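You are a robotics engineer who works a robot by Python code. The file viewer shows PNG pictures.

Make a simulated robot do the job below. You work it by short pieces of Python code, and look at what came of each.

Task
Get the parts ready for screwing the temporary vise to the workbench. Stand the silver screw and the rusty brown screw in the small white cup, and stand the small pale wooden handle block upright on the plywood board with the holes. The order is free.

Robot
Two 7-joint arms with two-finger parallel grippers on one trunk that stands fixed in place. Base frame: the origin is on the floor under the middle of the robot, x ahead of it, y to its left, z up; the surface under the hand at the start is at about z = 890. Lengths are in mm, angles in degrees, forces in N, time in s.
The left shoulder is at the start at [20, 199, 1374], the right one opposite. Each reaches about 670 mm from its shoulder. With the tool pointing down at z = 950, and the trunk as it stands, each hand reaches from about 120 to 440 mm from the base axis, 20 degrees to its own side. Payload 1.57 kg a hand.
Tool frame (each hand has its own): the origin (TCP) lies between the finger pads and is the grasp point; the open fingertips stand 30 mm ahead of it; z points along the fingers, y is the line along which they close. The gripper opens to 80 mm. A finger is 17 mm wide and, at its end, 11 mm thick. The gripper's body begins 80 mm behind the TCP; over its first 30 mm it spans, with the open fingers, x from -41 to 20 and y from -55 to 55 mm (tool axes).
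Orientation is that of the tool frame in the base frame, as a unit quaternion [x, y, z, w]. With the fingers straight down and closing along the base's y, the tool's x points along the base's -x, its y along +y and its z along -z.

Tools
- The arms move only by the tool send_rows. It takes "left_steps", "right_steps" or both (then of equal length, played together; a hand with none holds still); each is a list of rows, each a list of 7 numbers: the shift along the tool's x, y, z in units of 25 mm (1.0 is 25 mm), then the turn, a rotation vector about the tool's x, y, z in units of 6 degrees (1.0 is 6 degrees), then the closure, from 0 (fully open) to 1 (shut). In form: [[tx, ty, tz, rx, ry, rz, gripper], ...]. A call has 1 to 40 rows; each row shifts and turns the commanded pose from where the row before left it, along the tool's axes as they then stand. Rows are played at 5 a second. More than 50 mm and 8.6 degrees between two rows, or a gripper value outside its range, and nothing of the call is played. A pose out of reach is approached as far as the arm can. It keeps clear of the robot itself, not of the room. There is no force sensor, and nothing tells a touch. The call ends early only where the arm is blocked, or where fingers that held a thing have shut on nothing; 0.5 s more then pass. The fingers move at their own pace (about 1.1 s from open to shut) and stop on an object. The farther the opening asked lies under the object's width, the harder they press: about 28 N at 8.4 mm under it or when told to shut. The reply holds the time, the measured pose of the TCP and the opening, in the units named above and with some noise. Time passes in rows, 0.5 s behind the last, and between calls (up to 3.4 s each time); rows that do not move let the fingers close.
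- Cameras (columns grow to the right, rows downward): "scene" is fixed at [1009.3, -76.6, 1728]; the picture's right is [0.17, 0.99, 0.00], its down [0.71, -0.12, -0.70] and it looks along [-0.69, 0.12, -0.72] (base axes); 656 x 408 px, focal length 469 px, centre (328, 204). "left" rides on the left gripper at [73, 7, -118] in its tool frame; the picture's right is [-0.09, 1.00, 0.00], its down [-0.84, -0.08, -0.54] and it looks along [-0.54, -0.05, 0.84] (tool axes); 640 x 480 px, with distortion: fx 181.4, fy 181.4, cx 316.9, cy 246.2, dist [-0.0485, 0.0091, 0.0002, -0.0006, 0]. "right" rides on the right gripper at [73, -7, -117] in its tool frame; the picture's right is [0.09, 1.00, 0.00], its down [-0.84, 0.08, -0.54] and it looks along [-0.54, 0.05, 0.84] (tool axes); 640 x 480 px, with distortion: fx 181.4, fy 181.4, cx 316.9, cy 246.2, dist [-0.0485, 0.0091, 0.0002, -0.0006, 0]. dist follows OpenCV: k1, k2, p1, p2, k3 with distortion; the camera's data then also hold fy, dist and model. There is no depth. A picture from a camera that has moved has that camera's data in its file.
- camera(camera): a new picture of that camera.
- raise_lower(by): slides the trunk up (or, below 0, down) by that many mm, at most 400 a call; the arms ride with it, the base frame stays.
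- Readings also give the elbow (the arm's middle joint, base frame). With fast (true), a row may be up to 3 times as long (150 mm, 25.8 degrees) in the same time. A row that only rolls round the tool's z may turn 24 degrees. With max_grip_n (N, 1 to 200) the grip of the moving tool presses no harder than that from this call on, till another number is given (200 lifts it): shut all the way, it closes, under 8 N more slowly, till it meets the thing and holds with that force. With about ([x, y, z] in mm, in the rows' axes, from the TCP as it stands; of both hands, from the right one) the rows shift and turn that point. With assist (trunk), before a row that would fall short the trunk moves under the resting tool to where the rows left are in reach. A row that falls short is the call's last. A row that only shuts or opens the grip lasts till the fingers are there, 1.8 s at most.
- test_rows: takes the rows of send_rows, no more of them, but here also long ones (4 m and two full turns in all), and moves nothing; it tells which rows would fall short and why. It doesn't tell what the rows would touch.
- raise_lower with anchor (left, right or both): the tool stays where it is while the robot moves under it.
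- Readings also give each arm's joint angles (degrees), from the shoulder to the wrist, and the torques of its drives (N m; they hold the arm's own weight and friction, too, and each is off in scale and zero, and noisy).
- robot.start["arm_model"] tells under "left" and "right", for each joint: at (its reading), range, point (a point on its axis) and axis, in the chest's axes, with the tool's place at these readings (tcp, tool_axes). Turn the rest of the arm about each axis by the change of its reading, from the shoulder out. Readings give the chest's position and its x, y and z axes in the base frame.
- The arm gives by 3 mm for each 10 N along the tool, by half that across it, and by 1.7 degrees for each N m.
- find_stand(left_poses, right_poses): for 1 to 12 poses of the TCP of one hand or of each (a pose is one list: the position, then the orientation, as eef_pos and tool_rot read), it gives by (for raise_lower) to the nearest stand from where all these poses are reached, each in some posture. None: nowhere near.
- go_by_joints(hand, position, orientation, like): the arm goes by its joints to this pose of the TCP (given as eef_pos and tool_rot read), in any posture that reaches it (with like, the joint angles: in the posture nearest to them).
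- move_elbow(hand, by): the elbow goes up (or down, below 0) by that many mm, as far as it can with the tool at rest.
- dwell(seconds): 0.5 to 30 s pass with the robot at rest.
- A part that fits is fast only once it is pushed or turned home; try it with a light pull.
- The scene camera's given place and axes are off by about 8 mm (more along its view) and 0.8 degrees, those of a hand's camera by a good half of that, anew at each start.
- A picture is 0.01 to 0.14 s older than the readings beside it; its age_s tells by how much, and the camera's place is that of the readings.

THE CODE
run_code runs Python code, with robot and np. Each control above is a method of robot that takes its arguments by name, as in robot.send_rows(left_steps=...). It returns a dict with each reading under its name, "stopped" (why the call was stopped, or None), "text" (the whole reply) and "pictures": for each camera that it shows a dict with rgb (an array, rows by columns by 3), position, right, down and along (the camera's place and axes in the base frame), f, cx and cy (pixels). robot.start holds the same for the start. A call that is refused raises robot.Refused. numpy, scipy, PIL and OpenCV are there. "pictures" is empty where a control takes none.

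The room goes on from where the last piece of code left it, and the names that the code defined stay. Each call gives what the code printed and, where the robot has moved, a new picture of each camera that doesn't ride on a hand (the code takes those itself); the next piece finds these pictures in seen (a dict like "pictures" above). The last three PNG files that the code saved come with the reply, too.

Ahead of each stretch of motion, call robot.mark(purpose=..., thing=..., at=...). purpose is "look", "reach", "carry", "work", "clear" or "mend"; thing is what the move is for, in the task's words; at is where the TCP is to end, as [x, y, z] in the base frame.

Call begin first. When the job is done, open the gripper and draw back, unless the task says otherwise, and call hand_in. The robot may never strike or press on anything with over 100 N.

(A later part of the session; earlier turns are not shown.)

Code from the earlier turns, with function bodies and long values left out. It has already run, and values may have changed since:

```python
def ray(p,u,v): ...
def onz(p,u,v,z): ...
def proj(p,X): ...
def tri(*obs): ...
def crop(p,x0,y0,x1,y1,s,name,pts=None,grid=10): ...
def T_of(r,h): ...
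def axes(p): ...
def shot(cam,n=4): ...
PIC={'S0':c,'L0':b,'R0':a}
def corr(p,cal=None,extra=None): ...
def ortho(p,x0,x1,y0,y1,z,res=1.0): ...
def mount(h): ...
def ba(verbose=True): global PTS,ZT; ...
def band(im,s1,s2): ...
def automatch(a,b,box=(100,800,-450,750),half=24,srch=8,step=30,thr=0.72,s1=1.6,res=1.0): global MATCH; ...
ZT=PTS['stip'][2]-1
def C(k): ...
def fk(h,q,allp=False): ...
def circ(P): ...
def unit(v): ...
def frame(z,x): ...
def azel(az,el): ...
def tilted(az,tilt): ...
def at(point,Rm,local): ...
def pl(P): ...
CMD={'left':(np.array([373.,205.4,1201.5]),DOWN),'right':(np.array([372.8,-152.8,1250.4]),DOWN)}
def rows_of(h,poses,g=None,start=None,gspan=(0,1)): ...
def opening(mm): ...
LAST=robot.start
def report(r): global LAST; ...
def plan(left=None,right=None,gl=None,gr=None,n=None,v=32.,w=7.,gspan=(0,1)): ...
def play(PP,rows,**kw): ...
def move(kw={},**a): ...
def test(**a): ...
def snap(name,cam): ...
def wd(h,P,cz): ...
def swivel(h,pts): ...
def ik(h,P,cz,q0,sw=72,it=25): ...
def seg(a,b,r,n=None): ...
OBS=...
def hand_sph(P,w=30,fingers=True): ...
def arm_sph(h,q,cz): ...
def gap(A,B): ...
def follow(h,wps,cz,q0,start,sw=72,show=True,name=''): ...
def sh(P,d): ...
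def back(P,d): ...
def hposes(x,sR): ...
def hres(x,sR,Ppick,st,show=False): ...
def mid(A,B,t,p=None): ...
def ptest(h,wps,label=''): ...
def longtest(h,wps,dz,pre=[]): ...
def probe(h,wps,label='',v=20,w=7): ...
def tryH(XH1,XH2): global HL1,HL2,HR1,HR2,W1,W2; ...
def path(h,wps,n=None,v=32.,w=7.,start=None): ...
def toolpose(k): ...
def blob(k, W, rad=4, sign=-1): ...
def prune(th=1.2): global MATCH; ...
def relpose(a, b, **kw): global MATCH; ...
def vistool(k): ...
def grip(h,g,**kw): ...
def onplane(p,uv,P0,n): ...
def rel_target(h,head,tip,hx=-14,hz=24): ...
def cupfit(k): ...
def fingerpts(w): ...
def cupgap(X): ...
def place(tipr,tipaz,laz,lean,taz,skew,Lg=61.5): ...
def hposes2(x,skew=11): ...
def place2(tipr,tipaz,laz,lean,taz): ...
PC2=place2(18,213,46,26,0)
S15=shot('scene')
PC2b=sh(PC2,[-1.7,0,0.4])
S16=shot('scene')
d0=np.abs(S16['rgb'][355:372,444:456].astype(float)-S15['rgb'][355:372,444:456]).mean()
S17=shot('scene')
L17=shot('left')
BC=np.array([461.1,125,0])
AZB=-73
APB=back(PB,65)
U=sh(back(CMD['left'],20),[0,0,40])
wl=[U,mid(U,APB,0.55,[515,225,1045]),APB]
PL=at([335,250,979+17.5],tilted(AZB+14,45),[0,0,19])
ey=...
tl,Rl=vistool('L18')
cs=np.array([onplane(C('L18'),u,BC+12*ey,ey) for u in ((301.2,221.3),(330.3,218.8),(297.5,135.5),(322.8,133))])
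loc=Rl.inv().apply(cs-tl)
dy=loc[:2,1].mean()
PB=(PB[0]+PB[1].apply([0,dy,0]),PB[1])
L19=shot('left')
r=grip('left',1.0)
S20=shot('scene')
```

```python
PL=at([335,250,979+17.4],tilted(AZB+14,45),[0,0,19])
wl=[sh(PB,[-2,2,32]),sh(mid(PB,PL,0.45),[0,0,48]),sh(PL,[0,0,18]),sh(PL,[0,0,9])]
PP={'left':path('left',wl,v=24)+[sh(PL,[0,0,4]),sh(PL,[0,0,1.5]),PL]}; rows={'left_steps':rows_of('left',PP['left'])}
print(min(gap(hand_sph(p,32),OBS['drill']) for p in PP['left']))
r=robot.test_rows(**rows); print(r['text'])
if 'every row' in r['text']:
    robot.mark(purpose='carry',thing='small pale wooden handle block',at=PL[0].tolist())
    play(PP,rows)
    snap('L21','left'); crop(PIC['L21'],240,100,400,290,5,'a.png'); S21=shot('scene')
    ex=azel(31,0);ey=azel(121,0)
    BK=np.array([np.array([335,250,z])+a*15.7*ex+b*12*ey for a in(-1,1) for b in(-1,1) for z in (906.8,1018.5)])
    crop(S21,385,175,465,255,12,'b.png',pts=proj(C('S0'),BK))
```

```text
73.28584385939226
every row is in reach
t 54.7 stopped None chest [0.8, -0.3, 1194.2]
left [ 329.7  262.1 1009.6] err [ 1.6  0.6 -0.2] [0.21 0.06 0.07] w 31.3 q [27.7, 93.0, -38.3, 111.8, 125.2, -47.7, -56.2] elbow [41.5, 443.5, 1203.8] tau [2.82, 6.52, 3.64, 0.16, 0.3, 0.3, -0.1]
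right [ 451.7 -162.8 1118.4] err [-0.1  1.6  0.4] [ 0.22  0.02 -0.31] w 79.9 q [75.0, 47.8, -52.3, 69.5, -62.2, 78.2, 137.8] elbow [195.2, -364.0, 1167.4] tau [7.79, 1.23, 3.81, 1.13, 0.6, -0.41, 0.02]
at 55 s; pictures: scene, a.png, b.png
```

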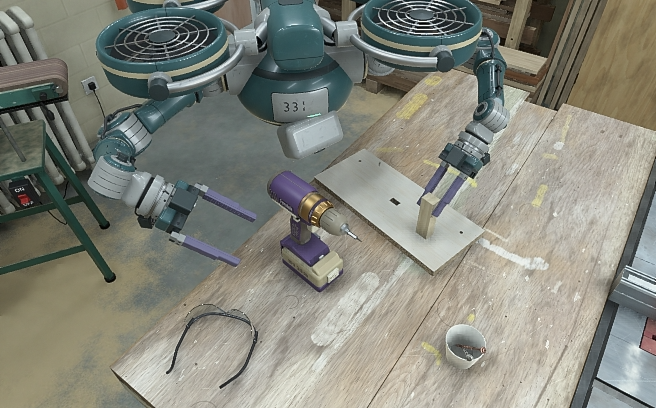

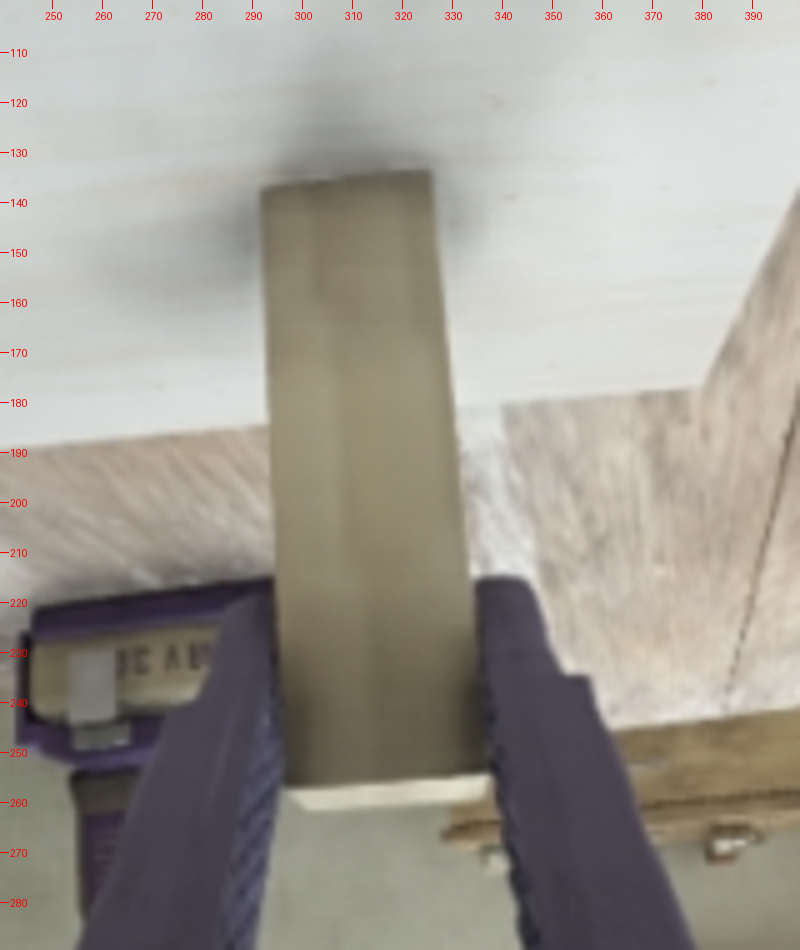

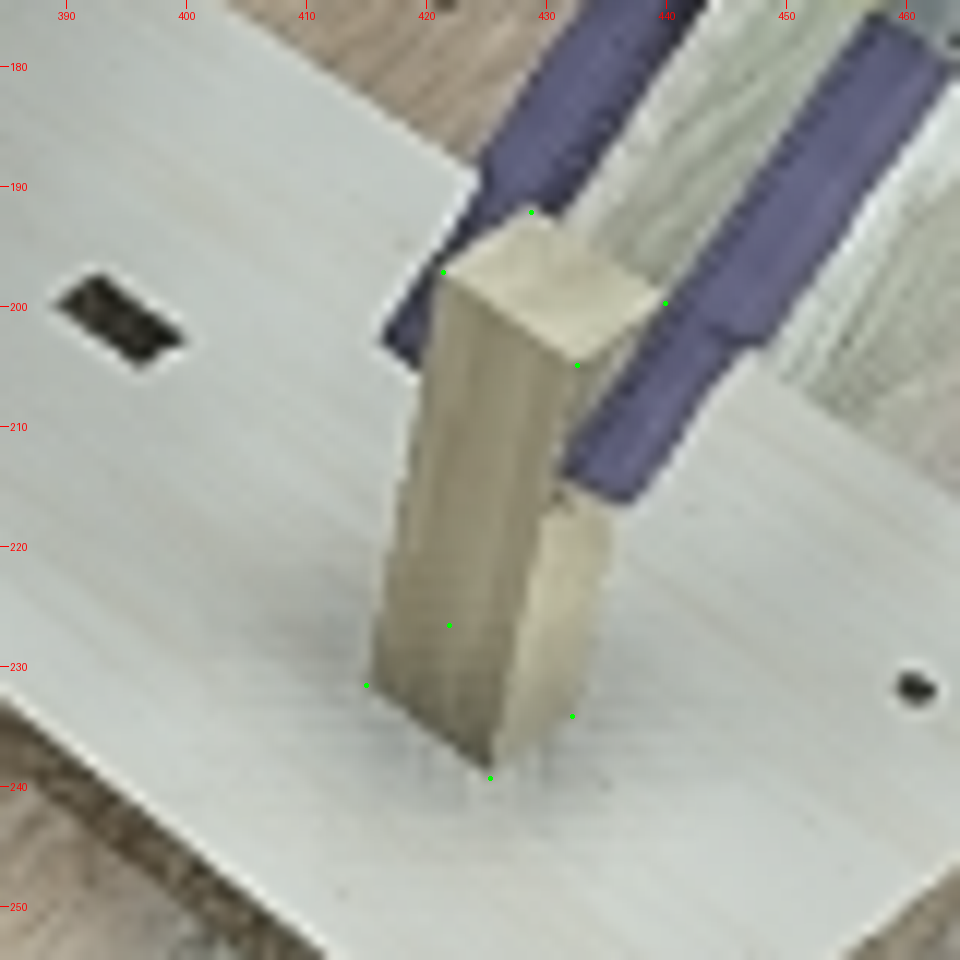

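```python
END=sh(back(PL,75),[0,0,15])
r=test(left=[back(PL,30),END])
robot.mark(purpose='clear',thing='small pale wooden handle block',at=END[0].tolist())
grip('left',opening(52))
L22=shot('left'); crop(L22,240,100,400,290,5,'a.png')
if 'every row' in r['text']:
    move(left=[back(PL,30),END],n=6,gl=0.0)
S23=shot('scene'); crop(S23,140,130,520,408,4,'b.png',grid=0); crop(S23,430,305,510,380,12,'c.png')
```

```text
5 rows: every row is in reach
t 55.4 stopped None chest [0.8, -0.4, 1194.1]
left [ 328.6  262.2 1009.8] err [ 0.5  0.7 -0. ] [0.21 0.06 0.07] w 52.3 q [27.6, 93.0, -38.4, 111.7, 125.2, -47.6, -56.4] elbow [39.7, 435.3, 1199.8] tau [3.88, 6.01, 4.23, 0.5, 0.33, 0.28, -0.03]
right [ 451.7 -162.8 1118.4] err [-0.1  1.6  0.4] [ 0.22  0.02 -0.31] w 79.9 q [75.0, 47.8, -52.3, 69.5, -62.2, 78.2, 137.8] elbow [195.2, -364.0, 1167.4] tau [7.96, 1.19, 3.87, 1.09, 0.58, -0.4, 0.01]
t 57.5 stopped None chest [0.8, -0.4, 1194.1]
left [ 301.4  308.2 1077.6] err [ 0.6  1.2 -0.3] [ 0.04 -0.02  0.  ] w 79.7 q [47.9, 104.0, -48.8, 107.8, 137.8, -61.9, -62.8] elbow [5.5, 437.4, 1233.7] tau [3.32, 4.69, 4.23, -0.53, 0.51, 0.15, -0.05]
right [ 451.7 -162.8 1118.4] err [-0.1  1.6  0.4] [ 0.22  0.02 -0.31] w 79.9 q [75.2, 47.9, -52.6, 69.5, -62.1, 78.1, 137.8] elbow [195.2, -364.0, 1167.4] tau [8.01, 1.27, 3.71, 1.04, 0.59, -0.36, 0.03]
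at 58 s; pictures: scene, a.png, b.png, c.png
```

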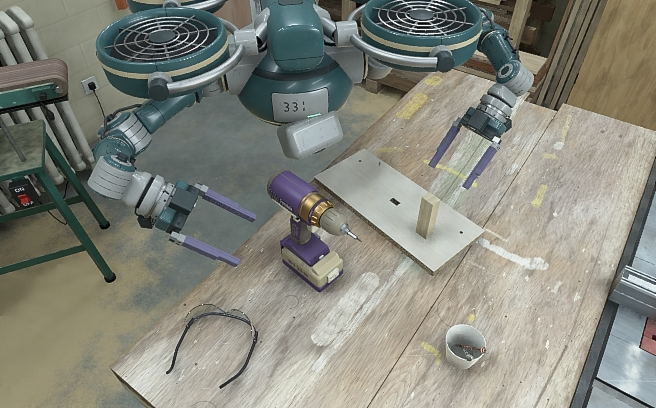

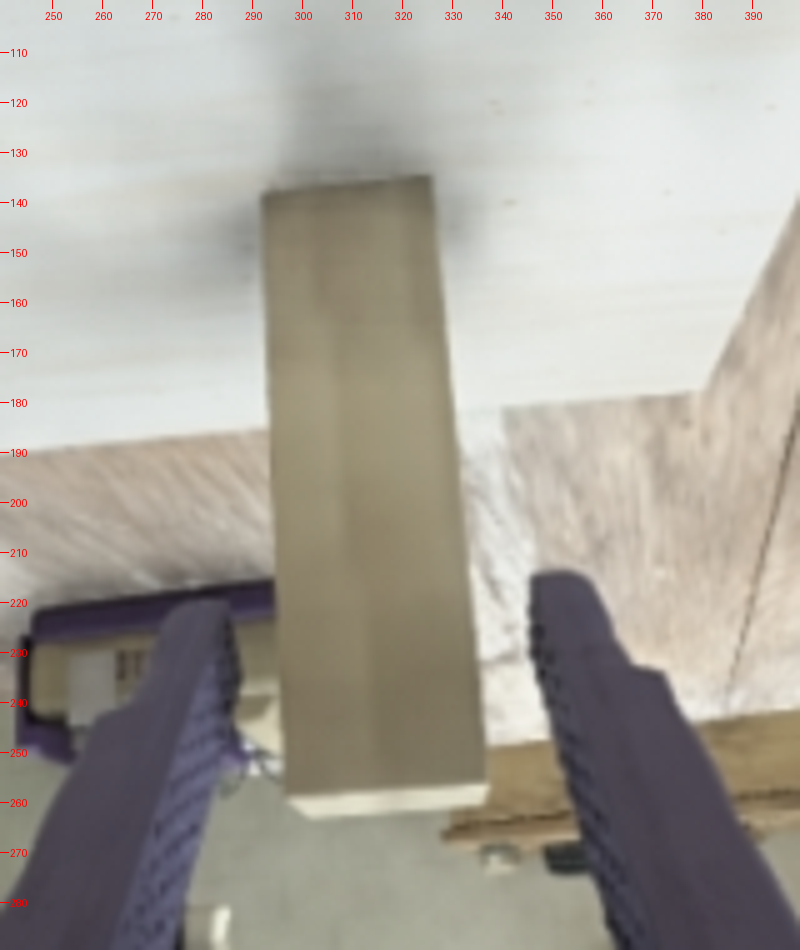

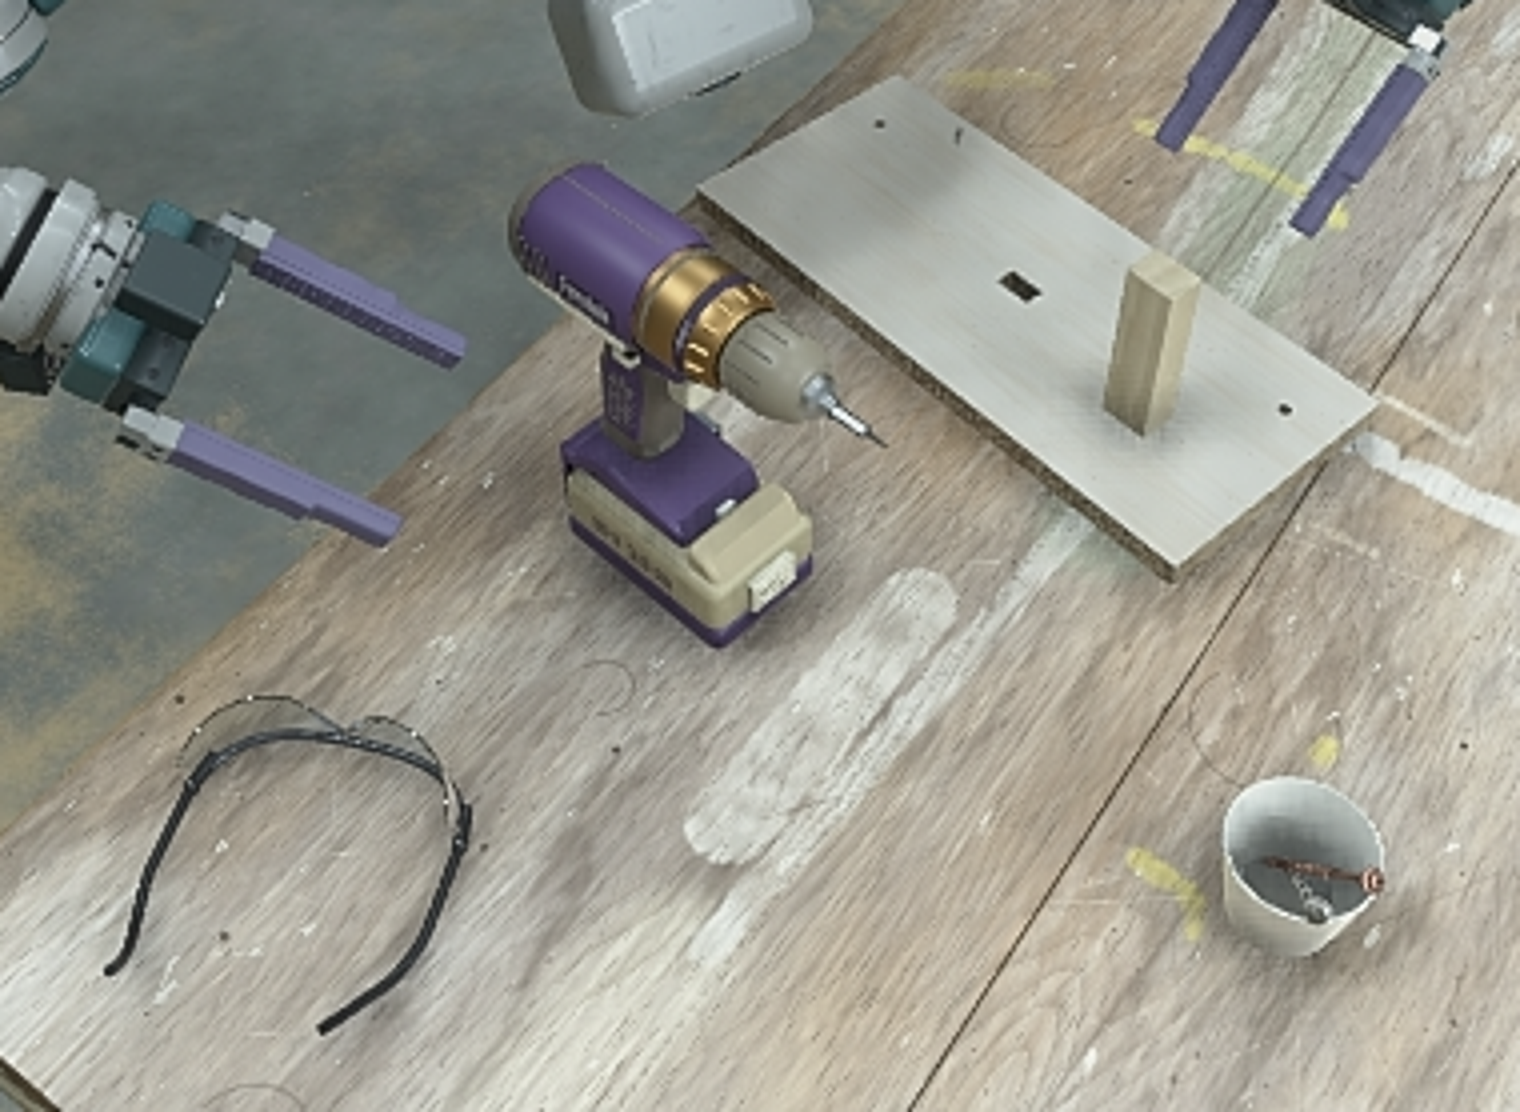

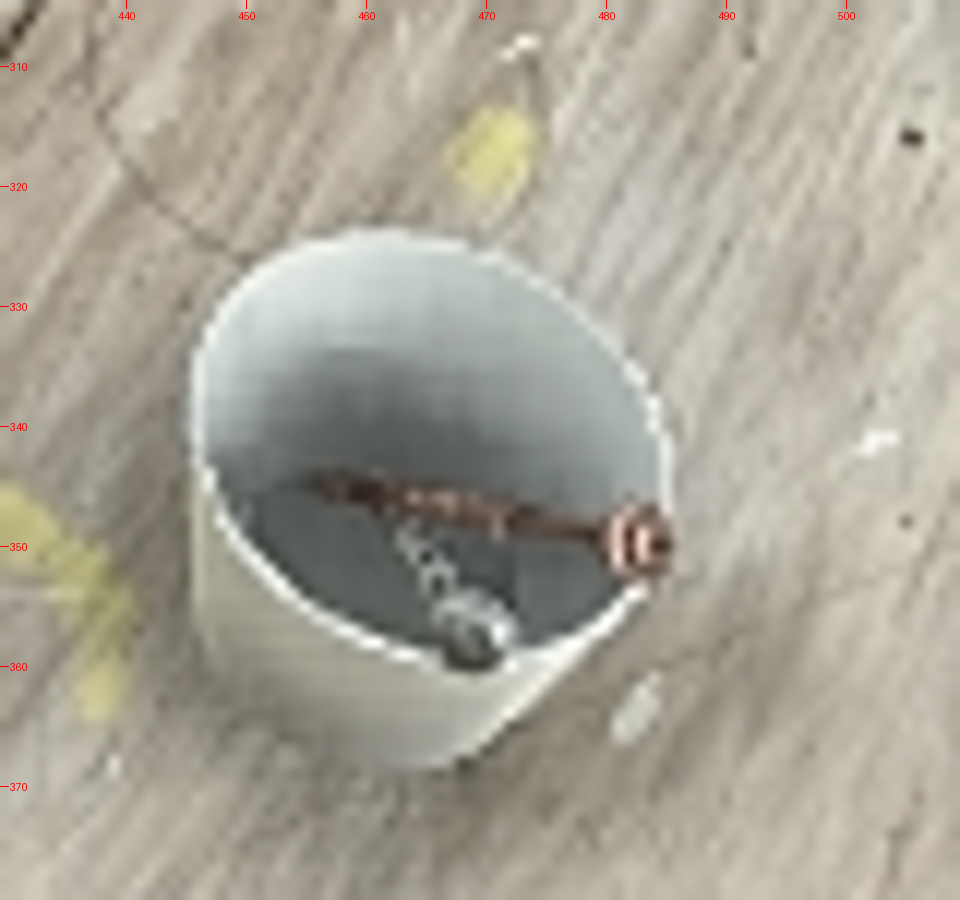

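Request:
hand_in()

```text
Handed in.
```

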